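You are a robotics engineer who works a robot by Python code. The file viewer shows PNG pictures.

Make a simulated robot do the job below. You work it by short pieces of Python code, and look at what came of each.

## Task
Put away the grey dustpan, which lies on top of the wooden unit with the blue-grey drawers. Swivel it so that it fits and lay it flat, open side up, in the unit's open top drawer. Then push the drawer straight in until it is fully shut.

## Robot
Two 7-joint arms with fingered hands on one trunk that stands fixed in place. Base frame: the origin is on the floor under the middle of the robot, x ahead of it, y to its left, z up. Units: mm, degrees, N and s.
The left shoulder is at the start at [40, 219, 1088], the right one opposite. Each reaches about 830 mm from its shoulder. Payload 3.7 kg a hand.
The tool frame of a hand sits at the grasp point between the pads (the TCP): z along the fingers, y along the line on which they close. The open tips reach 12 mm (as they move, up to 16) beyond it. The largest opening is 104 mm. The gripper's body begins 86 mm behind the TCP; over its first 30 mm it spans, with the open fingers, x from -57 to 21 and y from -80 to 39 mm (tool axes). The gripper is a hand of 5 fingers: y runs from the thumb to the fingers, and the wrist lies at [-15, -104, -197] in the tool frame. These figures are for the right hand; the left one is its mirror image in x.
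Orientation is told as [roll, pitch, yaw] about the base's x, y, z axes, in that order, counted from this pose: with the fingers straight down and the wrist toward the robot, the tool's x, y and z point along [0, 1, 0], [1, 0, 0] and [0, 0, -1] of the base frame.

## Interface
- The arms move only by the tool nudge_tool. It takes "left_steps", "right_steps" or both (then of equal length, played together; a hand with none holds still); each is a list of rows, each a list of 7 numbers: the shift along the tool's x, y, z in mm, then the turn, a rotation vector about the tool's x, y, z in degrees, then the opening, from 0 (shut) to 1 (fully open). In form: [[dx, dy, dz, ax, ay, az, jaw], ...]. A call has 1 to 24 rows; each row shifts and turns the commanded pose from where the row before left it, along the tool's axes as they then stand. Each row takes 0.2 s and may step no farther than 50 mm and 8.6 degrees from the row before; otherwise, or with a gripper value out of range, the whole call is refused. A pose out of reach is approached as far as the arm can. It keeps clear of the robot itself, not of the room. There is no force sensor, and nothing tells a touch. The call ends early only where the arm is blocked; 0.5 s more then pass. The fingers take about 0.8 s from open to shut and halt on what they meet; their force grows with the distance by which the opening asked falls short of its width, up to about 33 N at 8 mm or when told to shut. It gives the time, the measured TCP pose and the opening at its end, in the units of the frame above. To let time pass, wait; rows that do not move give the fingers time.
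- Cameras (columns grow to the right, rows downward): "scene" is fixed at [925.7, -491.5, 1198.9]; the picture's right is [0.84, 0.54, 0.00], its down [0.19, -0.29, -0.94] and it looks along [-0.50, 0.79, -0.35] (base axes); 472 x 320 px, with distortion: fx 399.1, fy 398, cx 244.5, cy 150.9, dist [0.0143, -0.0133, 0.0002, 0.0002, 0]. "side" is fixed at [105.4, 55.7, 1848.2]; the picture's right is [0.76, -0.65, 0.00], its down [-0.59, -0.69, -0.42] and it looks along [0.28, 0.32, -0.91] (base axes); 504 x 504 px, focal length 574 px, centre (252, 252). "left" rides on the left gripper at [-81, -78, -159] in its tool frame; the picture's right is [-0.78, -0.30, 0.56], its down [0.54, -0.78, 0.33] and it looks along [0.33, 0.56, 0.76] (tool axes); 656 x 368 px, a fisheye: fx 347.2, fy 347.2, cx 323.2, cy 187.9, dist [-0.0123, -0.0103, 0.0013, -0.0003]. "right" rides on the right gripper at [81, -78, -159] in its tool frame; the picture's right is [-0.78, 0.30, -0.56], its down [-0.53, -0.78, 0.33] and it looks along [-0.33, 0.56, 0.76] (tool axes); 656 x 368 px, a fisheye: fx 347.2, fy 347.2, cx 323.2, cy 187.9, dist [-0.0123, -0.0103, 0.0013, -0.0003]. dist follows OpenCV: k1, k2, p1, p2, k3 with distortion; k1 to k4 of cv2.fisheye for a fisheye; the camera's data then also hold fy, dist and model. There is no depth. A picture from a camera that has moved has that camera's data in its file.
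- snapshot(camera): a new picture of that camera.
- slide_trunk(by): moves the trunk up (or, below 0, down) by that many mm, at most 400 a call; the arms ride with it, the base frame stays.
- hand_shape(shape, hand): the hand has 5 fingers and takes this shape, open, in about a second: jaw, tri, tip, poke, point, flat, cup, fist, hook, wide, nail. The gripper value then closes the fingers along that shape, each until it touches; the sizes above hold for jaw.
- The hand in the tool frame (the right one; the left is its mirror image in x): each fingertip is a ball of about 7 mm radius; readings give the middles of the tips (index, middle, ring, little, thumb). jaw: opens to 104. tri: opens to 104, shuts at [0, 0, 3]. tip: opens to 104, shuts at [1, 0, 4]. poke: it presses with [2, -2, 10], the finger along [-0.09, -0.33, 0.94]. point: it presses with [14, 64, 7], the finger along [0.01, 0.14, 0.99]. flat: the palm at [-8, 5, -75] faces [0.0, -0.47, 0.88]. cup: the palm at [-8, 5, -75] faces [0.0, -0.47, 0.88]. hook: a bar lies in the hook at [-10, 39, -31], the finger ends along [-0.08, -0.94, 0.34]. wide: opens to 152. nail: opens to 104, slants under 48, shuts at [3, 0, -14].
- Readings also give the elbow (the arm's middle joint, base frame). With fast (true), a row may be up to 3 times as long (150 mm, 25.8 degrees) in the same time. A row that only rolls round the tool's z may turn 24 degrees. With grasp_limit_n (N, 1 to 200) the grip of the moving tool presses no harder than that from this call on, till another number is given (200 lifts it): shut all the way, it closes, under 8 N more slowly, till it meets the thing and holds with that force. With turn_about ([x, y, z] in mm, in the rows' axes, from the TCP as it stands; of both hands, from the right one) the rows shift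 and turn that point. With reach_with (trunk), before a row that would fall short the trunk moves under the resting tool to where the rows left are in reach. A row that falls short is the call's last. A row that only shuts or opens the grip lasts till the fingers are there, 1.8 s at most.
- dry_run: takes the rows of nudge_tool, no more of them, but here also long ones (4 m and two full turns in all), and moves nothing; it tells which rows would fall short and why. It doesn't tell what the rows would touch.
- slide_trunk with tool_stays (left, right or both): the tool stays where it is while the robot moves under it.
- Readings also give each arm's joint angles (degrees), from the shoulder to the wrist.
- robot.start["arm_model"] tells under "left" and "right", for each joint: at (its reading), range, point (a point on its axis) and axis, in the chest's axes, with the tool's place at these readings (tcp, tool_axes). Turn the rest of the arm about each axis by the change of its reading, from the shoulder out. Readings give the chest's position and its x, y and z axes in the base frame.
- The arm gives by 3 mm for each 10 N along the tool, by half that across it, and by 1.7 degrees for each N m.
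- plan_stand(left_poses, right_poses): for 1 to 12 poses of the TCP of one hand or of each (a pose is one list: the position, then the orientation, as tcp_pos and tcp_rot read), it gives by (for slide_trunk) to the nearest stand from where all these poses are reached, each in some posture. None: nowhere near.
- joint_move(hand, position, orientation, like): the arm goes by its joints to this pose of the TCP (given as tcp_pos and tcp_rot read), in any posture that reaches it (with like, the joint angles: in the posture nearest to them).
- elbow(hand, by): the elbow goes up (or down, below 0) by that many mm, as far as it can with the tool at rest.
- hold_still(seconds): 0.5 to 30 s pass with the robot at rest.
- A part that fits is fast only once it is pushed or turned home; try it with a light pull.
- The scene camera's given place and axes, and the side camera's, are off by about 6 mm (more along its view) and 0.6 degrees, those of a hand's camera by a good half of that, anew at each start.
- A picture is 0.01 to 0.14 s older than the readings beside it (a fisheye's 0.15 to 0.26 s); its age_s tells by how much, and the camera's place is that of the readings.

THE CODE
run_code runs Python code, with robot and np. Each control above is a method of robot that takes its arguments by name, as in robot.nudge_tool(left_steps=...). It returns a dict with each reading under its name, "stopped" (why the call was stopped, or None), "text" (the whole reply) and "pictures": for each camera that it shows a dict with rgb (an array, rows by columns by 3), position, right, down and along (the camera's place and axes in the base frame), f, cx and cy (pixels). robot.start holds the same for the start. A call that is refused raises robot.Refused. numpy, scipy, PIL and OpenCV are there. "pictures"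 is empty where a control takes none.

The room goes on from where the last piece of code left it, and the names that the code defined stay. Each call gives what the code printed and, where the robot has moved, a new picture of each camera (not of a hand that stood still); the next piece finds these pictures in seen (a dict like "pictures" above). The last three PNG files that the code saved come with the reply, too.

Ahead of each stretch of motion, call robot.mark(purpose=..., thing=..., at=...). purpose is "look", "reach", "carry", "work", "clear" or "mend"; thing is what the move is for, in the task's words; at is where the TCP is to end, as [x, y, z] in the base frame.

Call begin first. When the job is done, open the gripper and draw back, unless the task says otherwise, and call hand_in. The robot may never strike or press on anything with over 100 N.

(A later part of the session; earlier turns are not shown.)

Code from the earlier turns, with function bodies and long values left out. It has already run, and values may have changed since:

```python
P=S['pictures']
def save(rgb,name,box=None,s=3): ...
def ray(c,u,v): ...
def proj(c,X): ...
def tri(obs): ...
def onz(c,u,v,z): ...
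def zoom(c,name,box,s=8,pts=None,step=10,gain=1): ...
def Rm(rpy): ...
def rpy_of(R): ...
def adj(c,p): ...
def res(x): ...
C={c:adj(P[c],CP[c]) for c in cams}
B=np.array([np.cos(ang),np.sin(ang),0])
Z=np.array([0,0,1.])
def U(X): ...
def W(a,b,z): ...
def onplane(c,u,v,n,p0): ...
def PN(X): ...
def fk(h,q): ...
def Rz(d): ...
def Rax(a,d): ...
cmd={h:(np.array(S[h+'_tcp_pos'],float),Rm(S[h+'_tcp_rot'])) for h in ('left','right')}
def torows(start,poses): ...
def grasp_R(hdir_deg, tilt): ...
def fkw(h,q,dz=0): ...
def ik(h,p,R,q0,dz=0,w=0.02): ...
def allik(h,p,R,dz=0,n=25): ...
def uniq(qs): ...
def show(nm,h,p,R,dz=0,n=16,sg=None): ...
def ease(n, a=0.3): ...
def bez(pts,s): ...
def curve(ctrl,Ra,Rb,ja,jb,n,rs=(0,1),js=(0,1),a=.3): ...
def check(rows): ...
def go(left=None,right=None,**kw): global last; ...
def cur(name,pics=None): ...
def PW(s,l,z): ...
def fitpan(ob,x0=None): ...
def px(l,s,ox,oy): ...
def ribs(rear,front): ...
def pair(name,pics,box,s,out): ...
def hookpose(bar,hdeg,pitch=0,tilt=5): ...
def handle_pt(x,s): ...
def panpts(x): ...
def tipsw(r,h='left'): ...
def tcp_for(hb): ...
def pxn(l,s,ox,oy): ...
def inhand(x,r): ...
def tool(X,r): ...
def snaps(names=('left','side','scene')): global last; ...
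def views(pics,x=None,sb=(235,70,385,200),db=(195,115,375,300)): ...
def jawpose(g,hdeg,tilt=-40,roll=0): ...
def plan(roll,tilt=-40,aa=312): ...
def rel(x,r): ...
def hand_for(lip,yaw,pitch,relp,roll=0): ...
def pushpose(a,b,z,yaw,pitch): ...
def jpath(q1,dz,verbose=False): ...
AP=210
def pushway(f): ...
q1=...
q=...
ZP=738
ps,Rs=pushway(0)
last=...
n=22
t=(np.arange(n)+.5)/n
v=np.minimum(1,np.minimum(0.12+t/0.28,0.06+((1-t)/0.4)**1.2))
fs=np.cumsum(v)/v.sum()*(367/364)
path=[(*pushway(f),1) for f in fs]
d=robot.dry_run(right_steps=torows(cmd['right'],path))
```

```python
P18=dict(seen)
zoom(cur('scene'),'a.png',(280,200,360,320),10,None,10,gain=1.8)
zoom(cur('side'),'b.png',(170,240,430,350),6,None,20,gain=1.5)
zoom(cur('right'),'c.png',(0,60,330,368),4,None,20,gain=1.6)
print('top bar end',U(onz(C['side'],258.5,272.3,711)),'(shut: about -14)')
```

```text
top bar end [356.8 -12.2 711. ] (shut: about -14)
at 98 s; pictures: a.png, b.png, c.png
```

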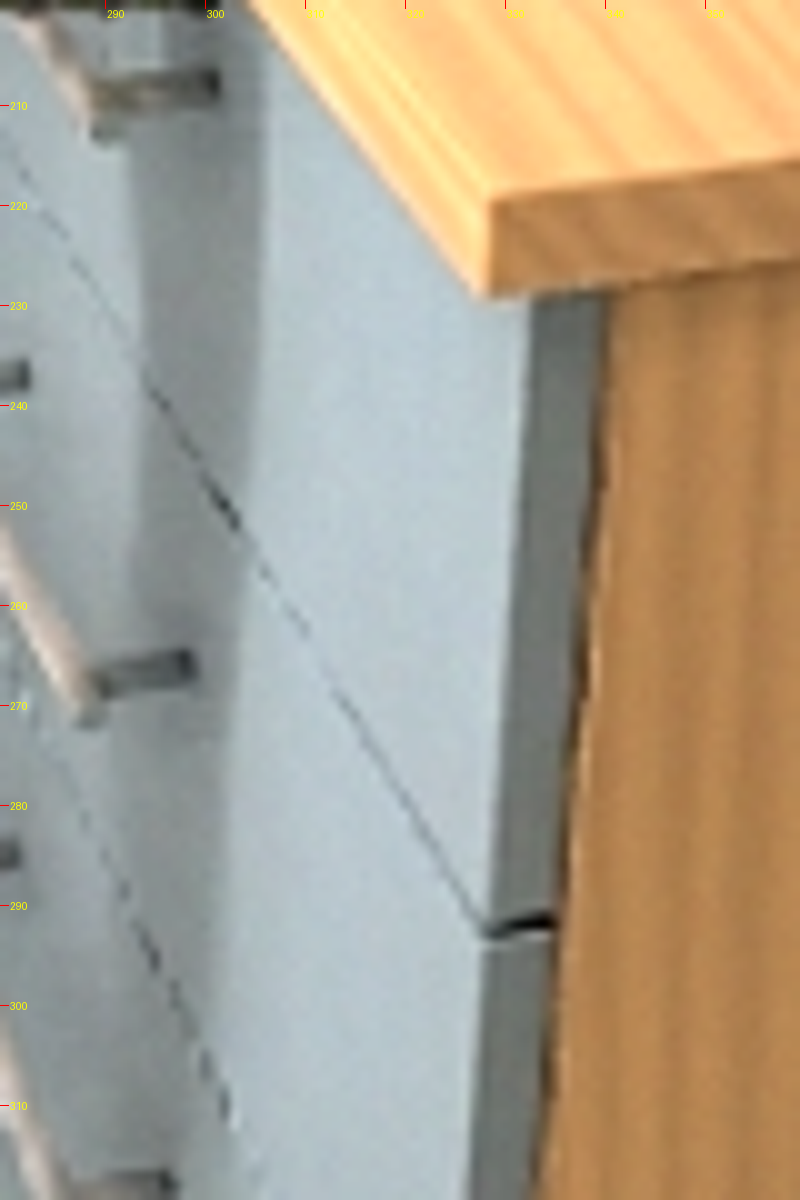

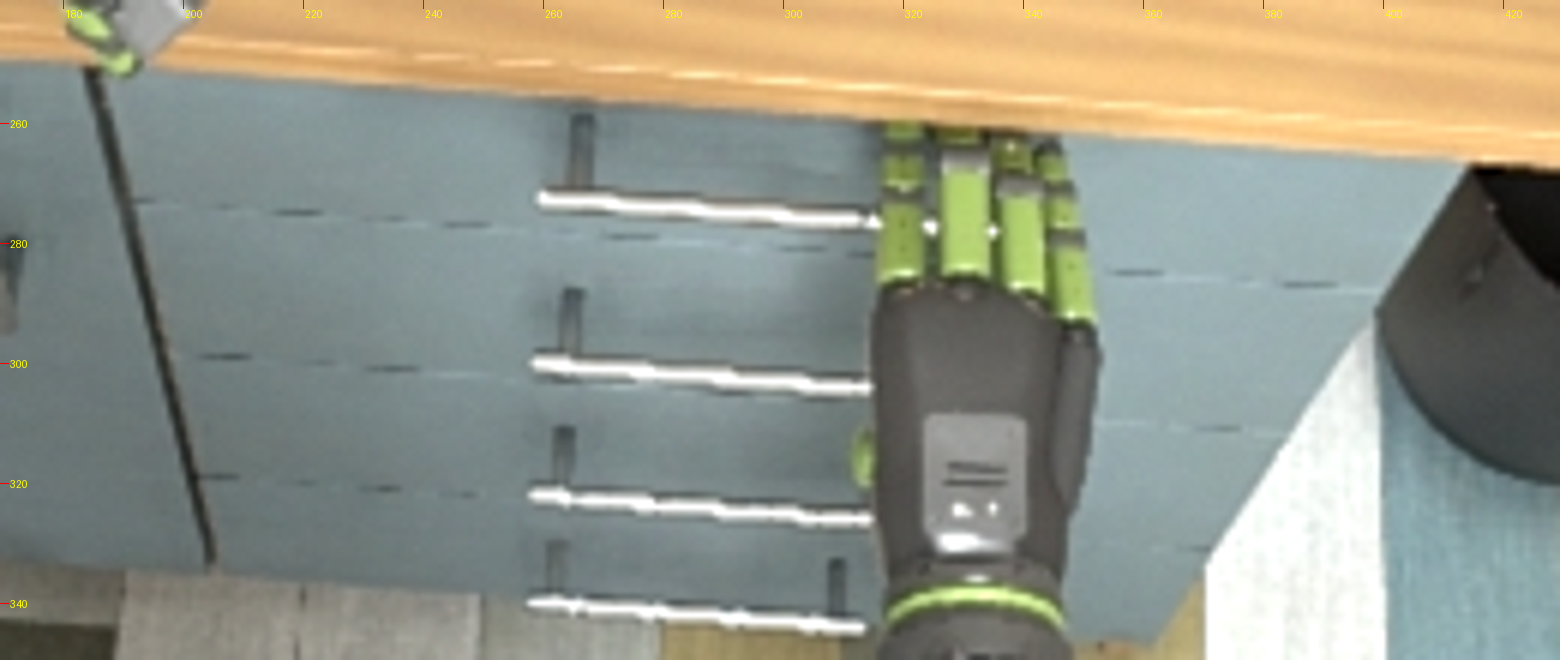

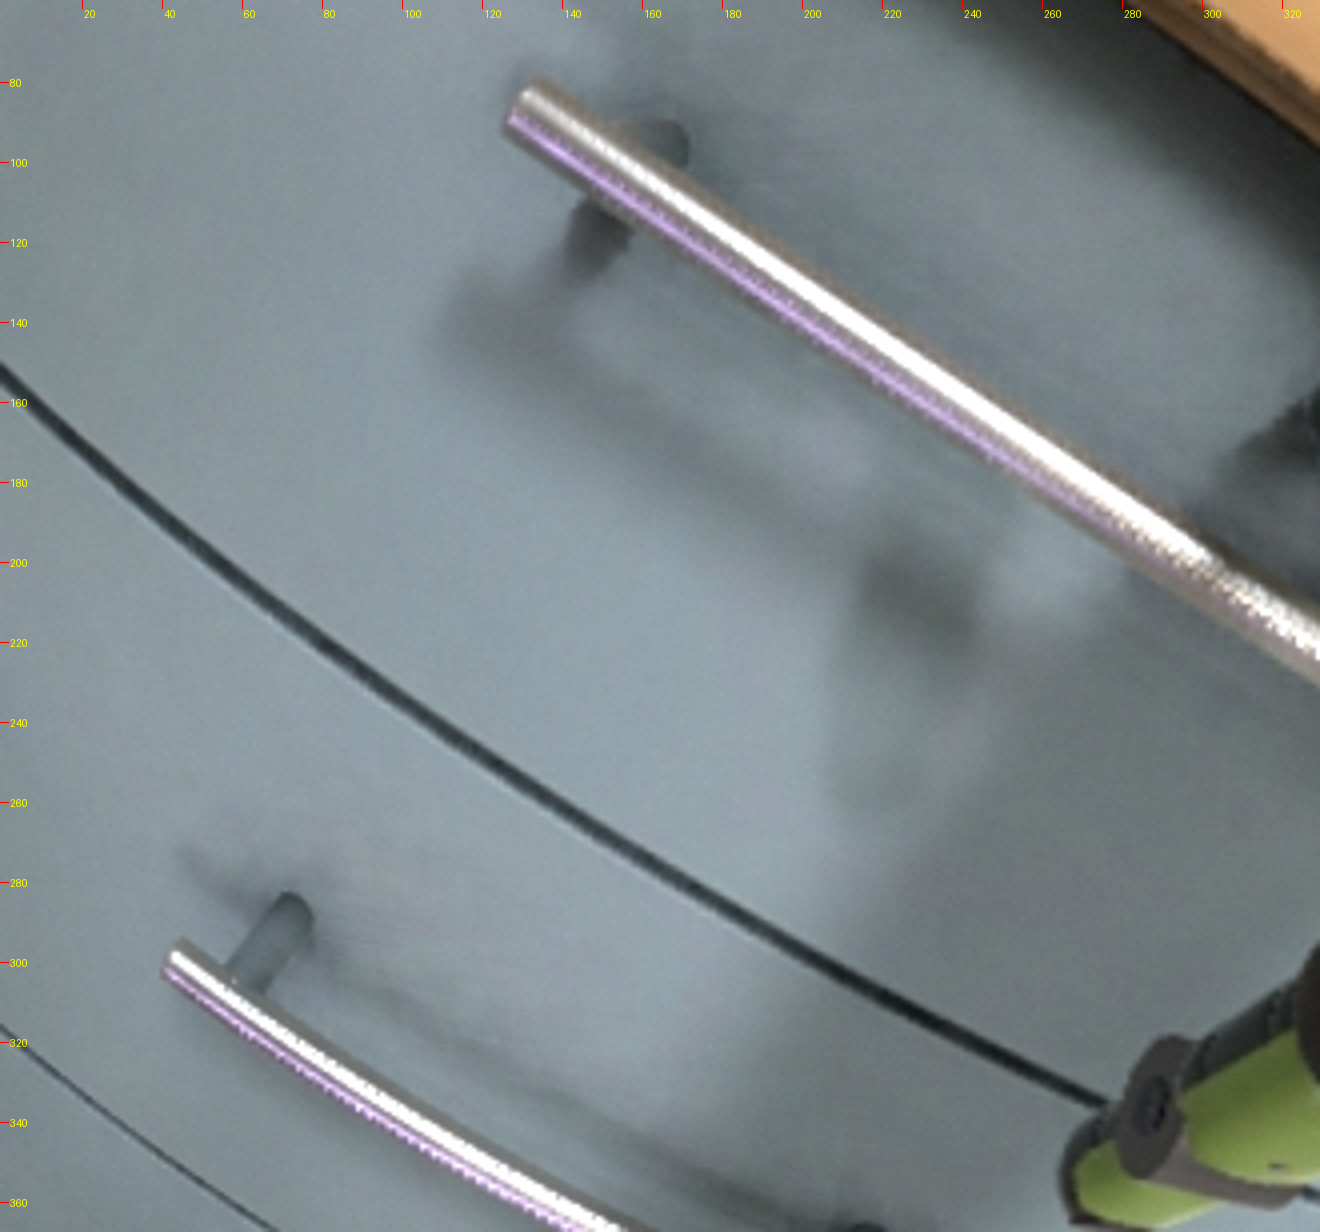

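```python
p0,Ra=cmd['right']
p1,Rb=pushpose(AP,-130,ZP+15,49,39)
path=curve([p0,p0-60*B,p1],Ra,Rb,1,1,7,rs=(.2,1),a=.4)
robot.mark(purpose='clear',thing='top drawer',at=[float(x) for x in p1])
go(right=path)
```

```text
t: 99.6
left_tcp_pos: [358.1, 501.9, 876.2]
left_tcp_rot: [-10.1, -5.2, 25.2]
left_opening: 83.7
left_shape: jaw
left_fingertips: [[-5.9, 48.8, 4.2], [10.6, 47.9, 3.8], [28.3, 49.2, -0.3], [41.9, 50.3, -15.5], [-0.1, -50.6, 3.0]]
left_joint angles: [-26.0, 54.3, 51.7, 122.1, 59.0, -80.5, 28.7]
left_elbow: [-25.8, 487.3, 908.7]
right_tcp_pos: [407.5, 190.7, 719.6]
right_tcp_rot: [0.2, -39.0, 48.8]
right_opening: 104.0
right_shape: jaw
right_fingertips: [[6.4, 57.8, 3.0], [-11.6, 60.0, 3.6], [-26.8, 59.0, -0.3], [-43.0, 56.8, -19.2], [-0.5, -59.2, 2.5]]
right_joint angles: [46.7, 12.2, -94.1, 97.9, -29.5, -40.8, 83.1]
right_elbow: [269.2, -266.6, 852.7]
right joints allow a turn about the tool's z of: [60.0, -310.0]
trunk travel left (down, up): [-305.0, 166.0]
chest position: [0.0, 2.1, 1067.7]
chest axes: [[1.0, 0.0, -0.0002], [0.0, 1.0, -0.0022], [0.0002, 0.0022, 1.0]]
right err [0.9 1.5 0.5] [ 0.1  0.1 -0.1]
at 100 s; pictures: scene, right, side
```

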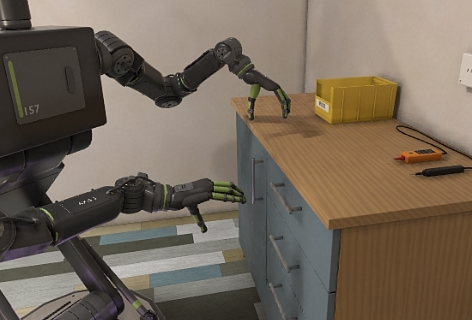

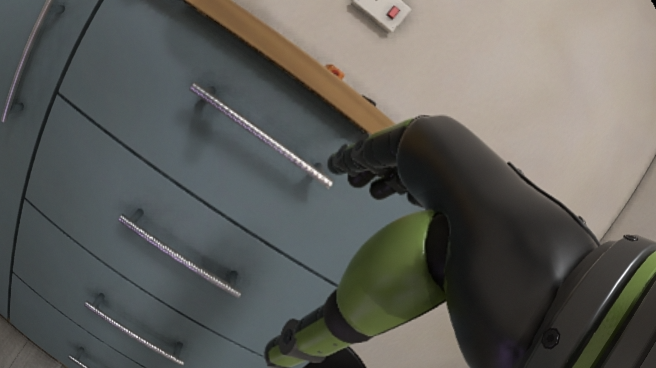

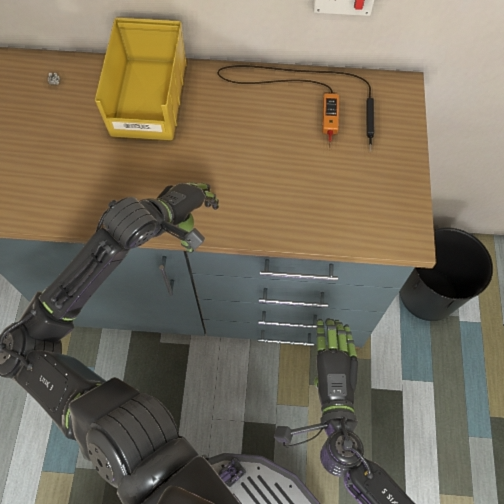

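```python
P19=snaps(('side','scene'))
pair('scene',[P18,P19],(300,270,360,310),12,'a.png')
pair('side',[P,P19],(30,5,450,160),3,'b.png')
```

```text
at 102 s; pictures: a.png, b.png
```

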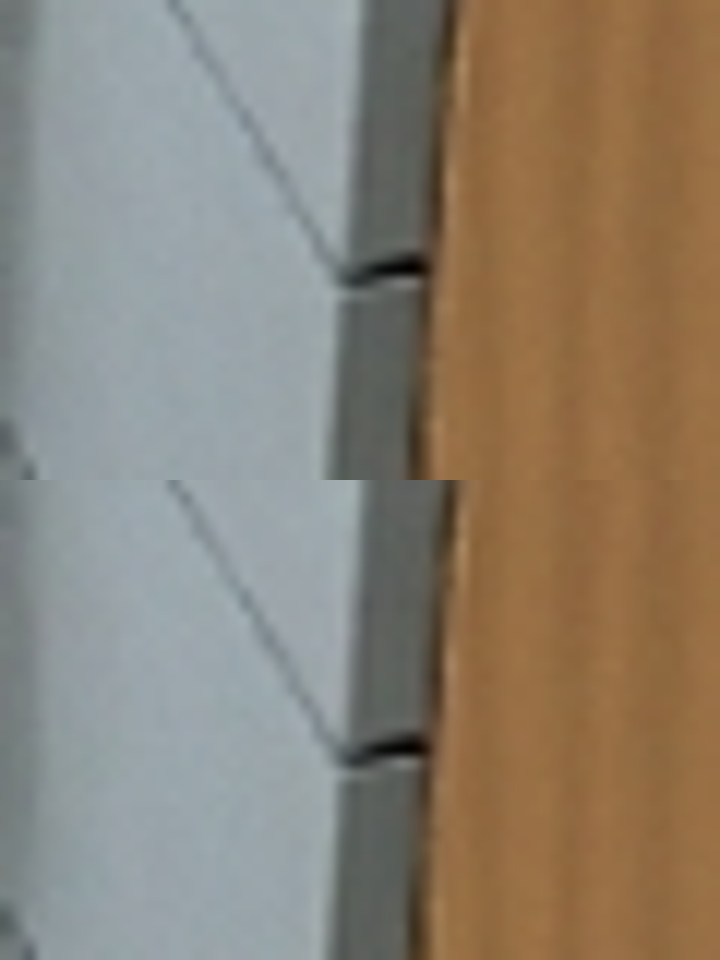

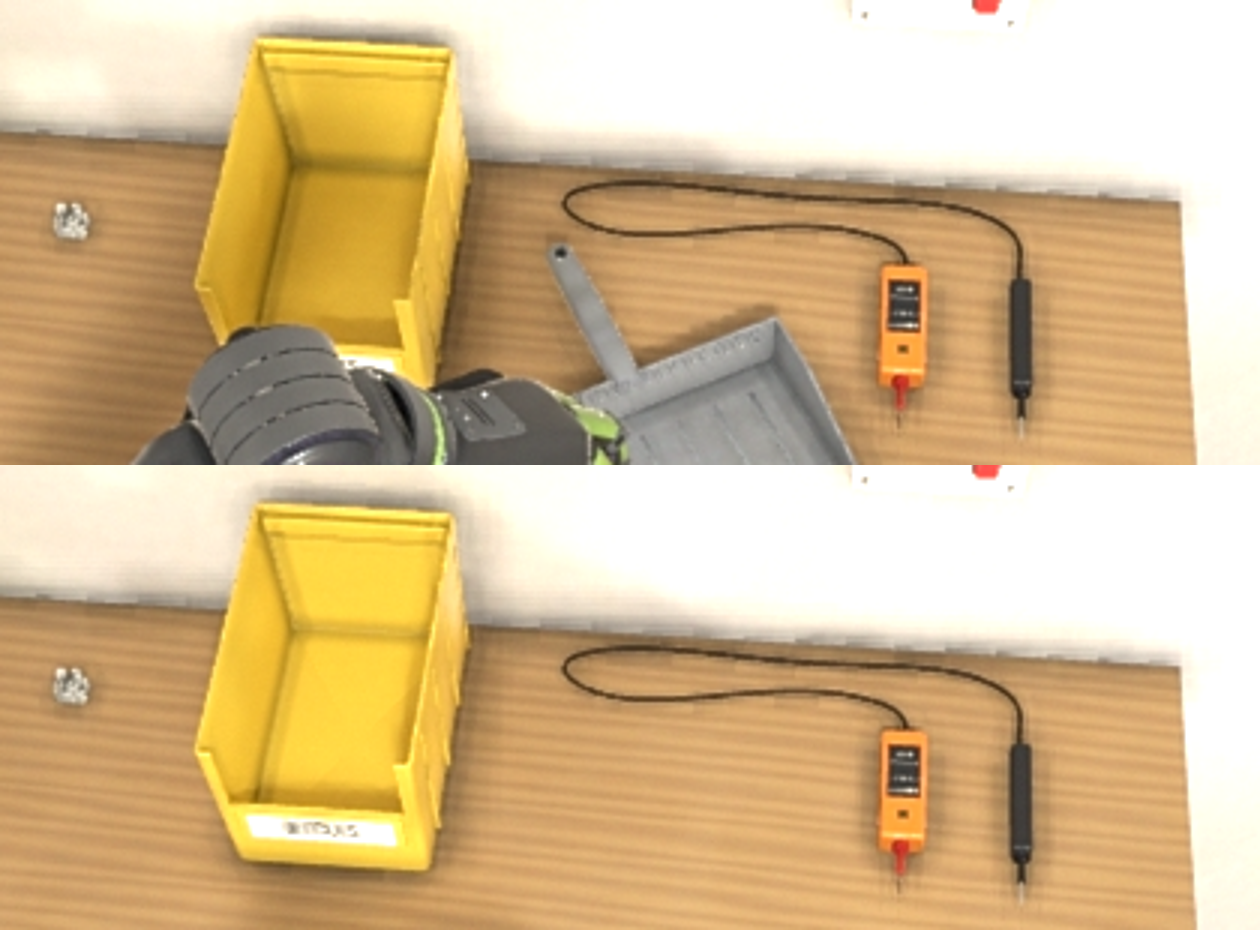

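Request:
hand_in()

```text
Handed in.
```

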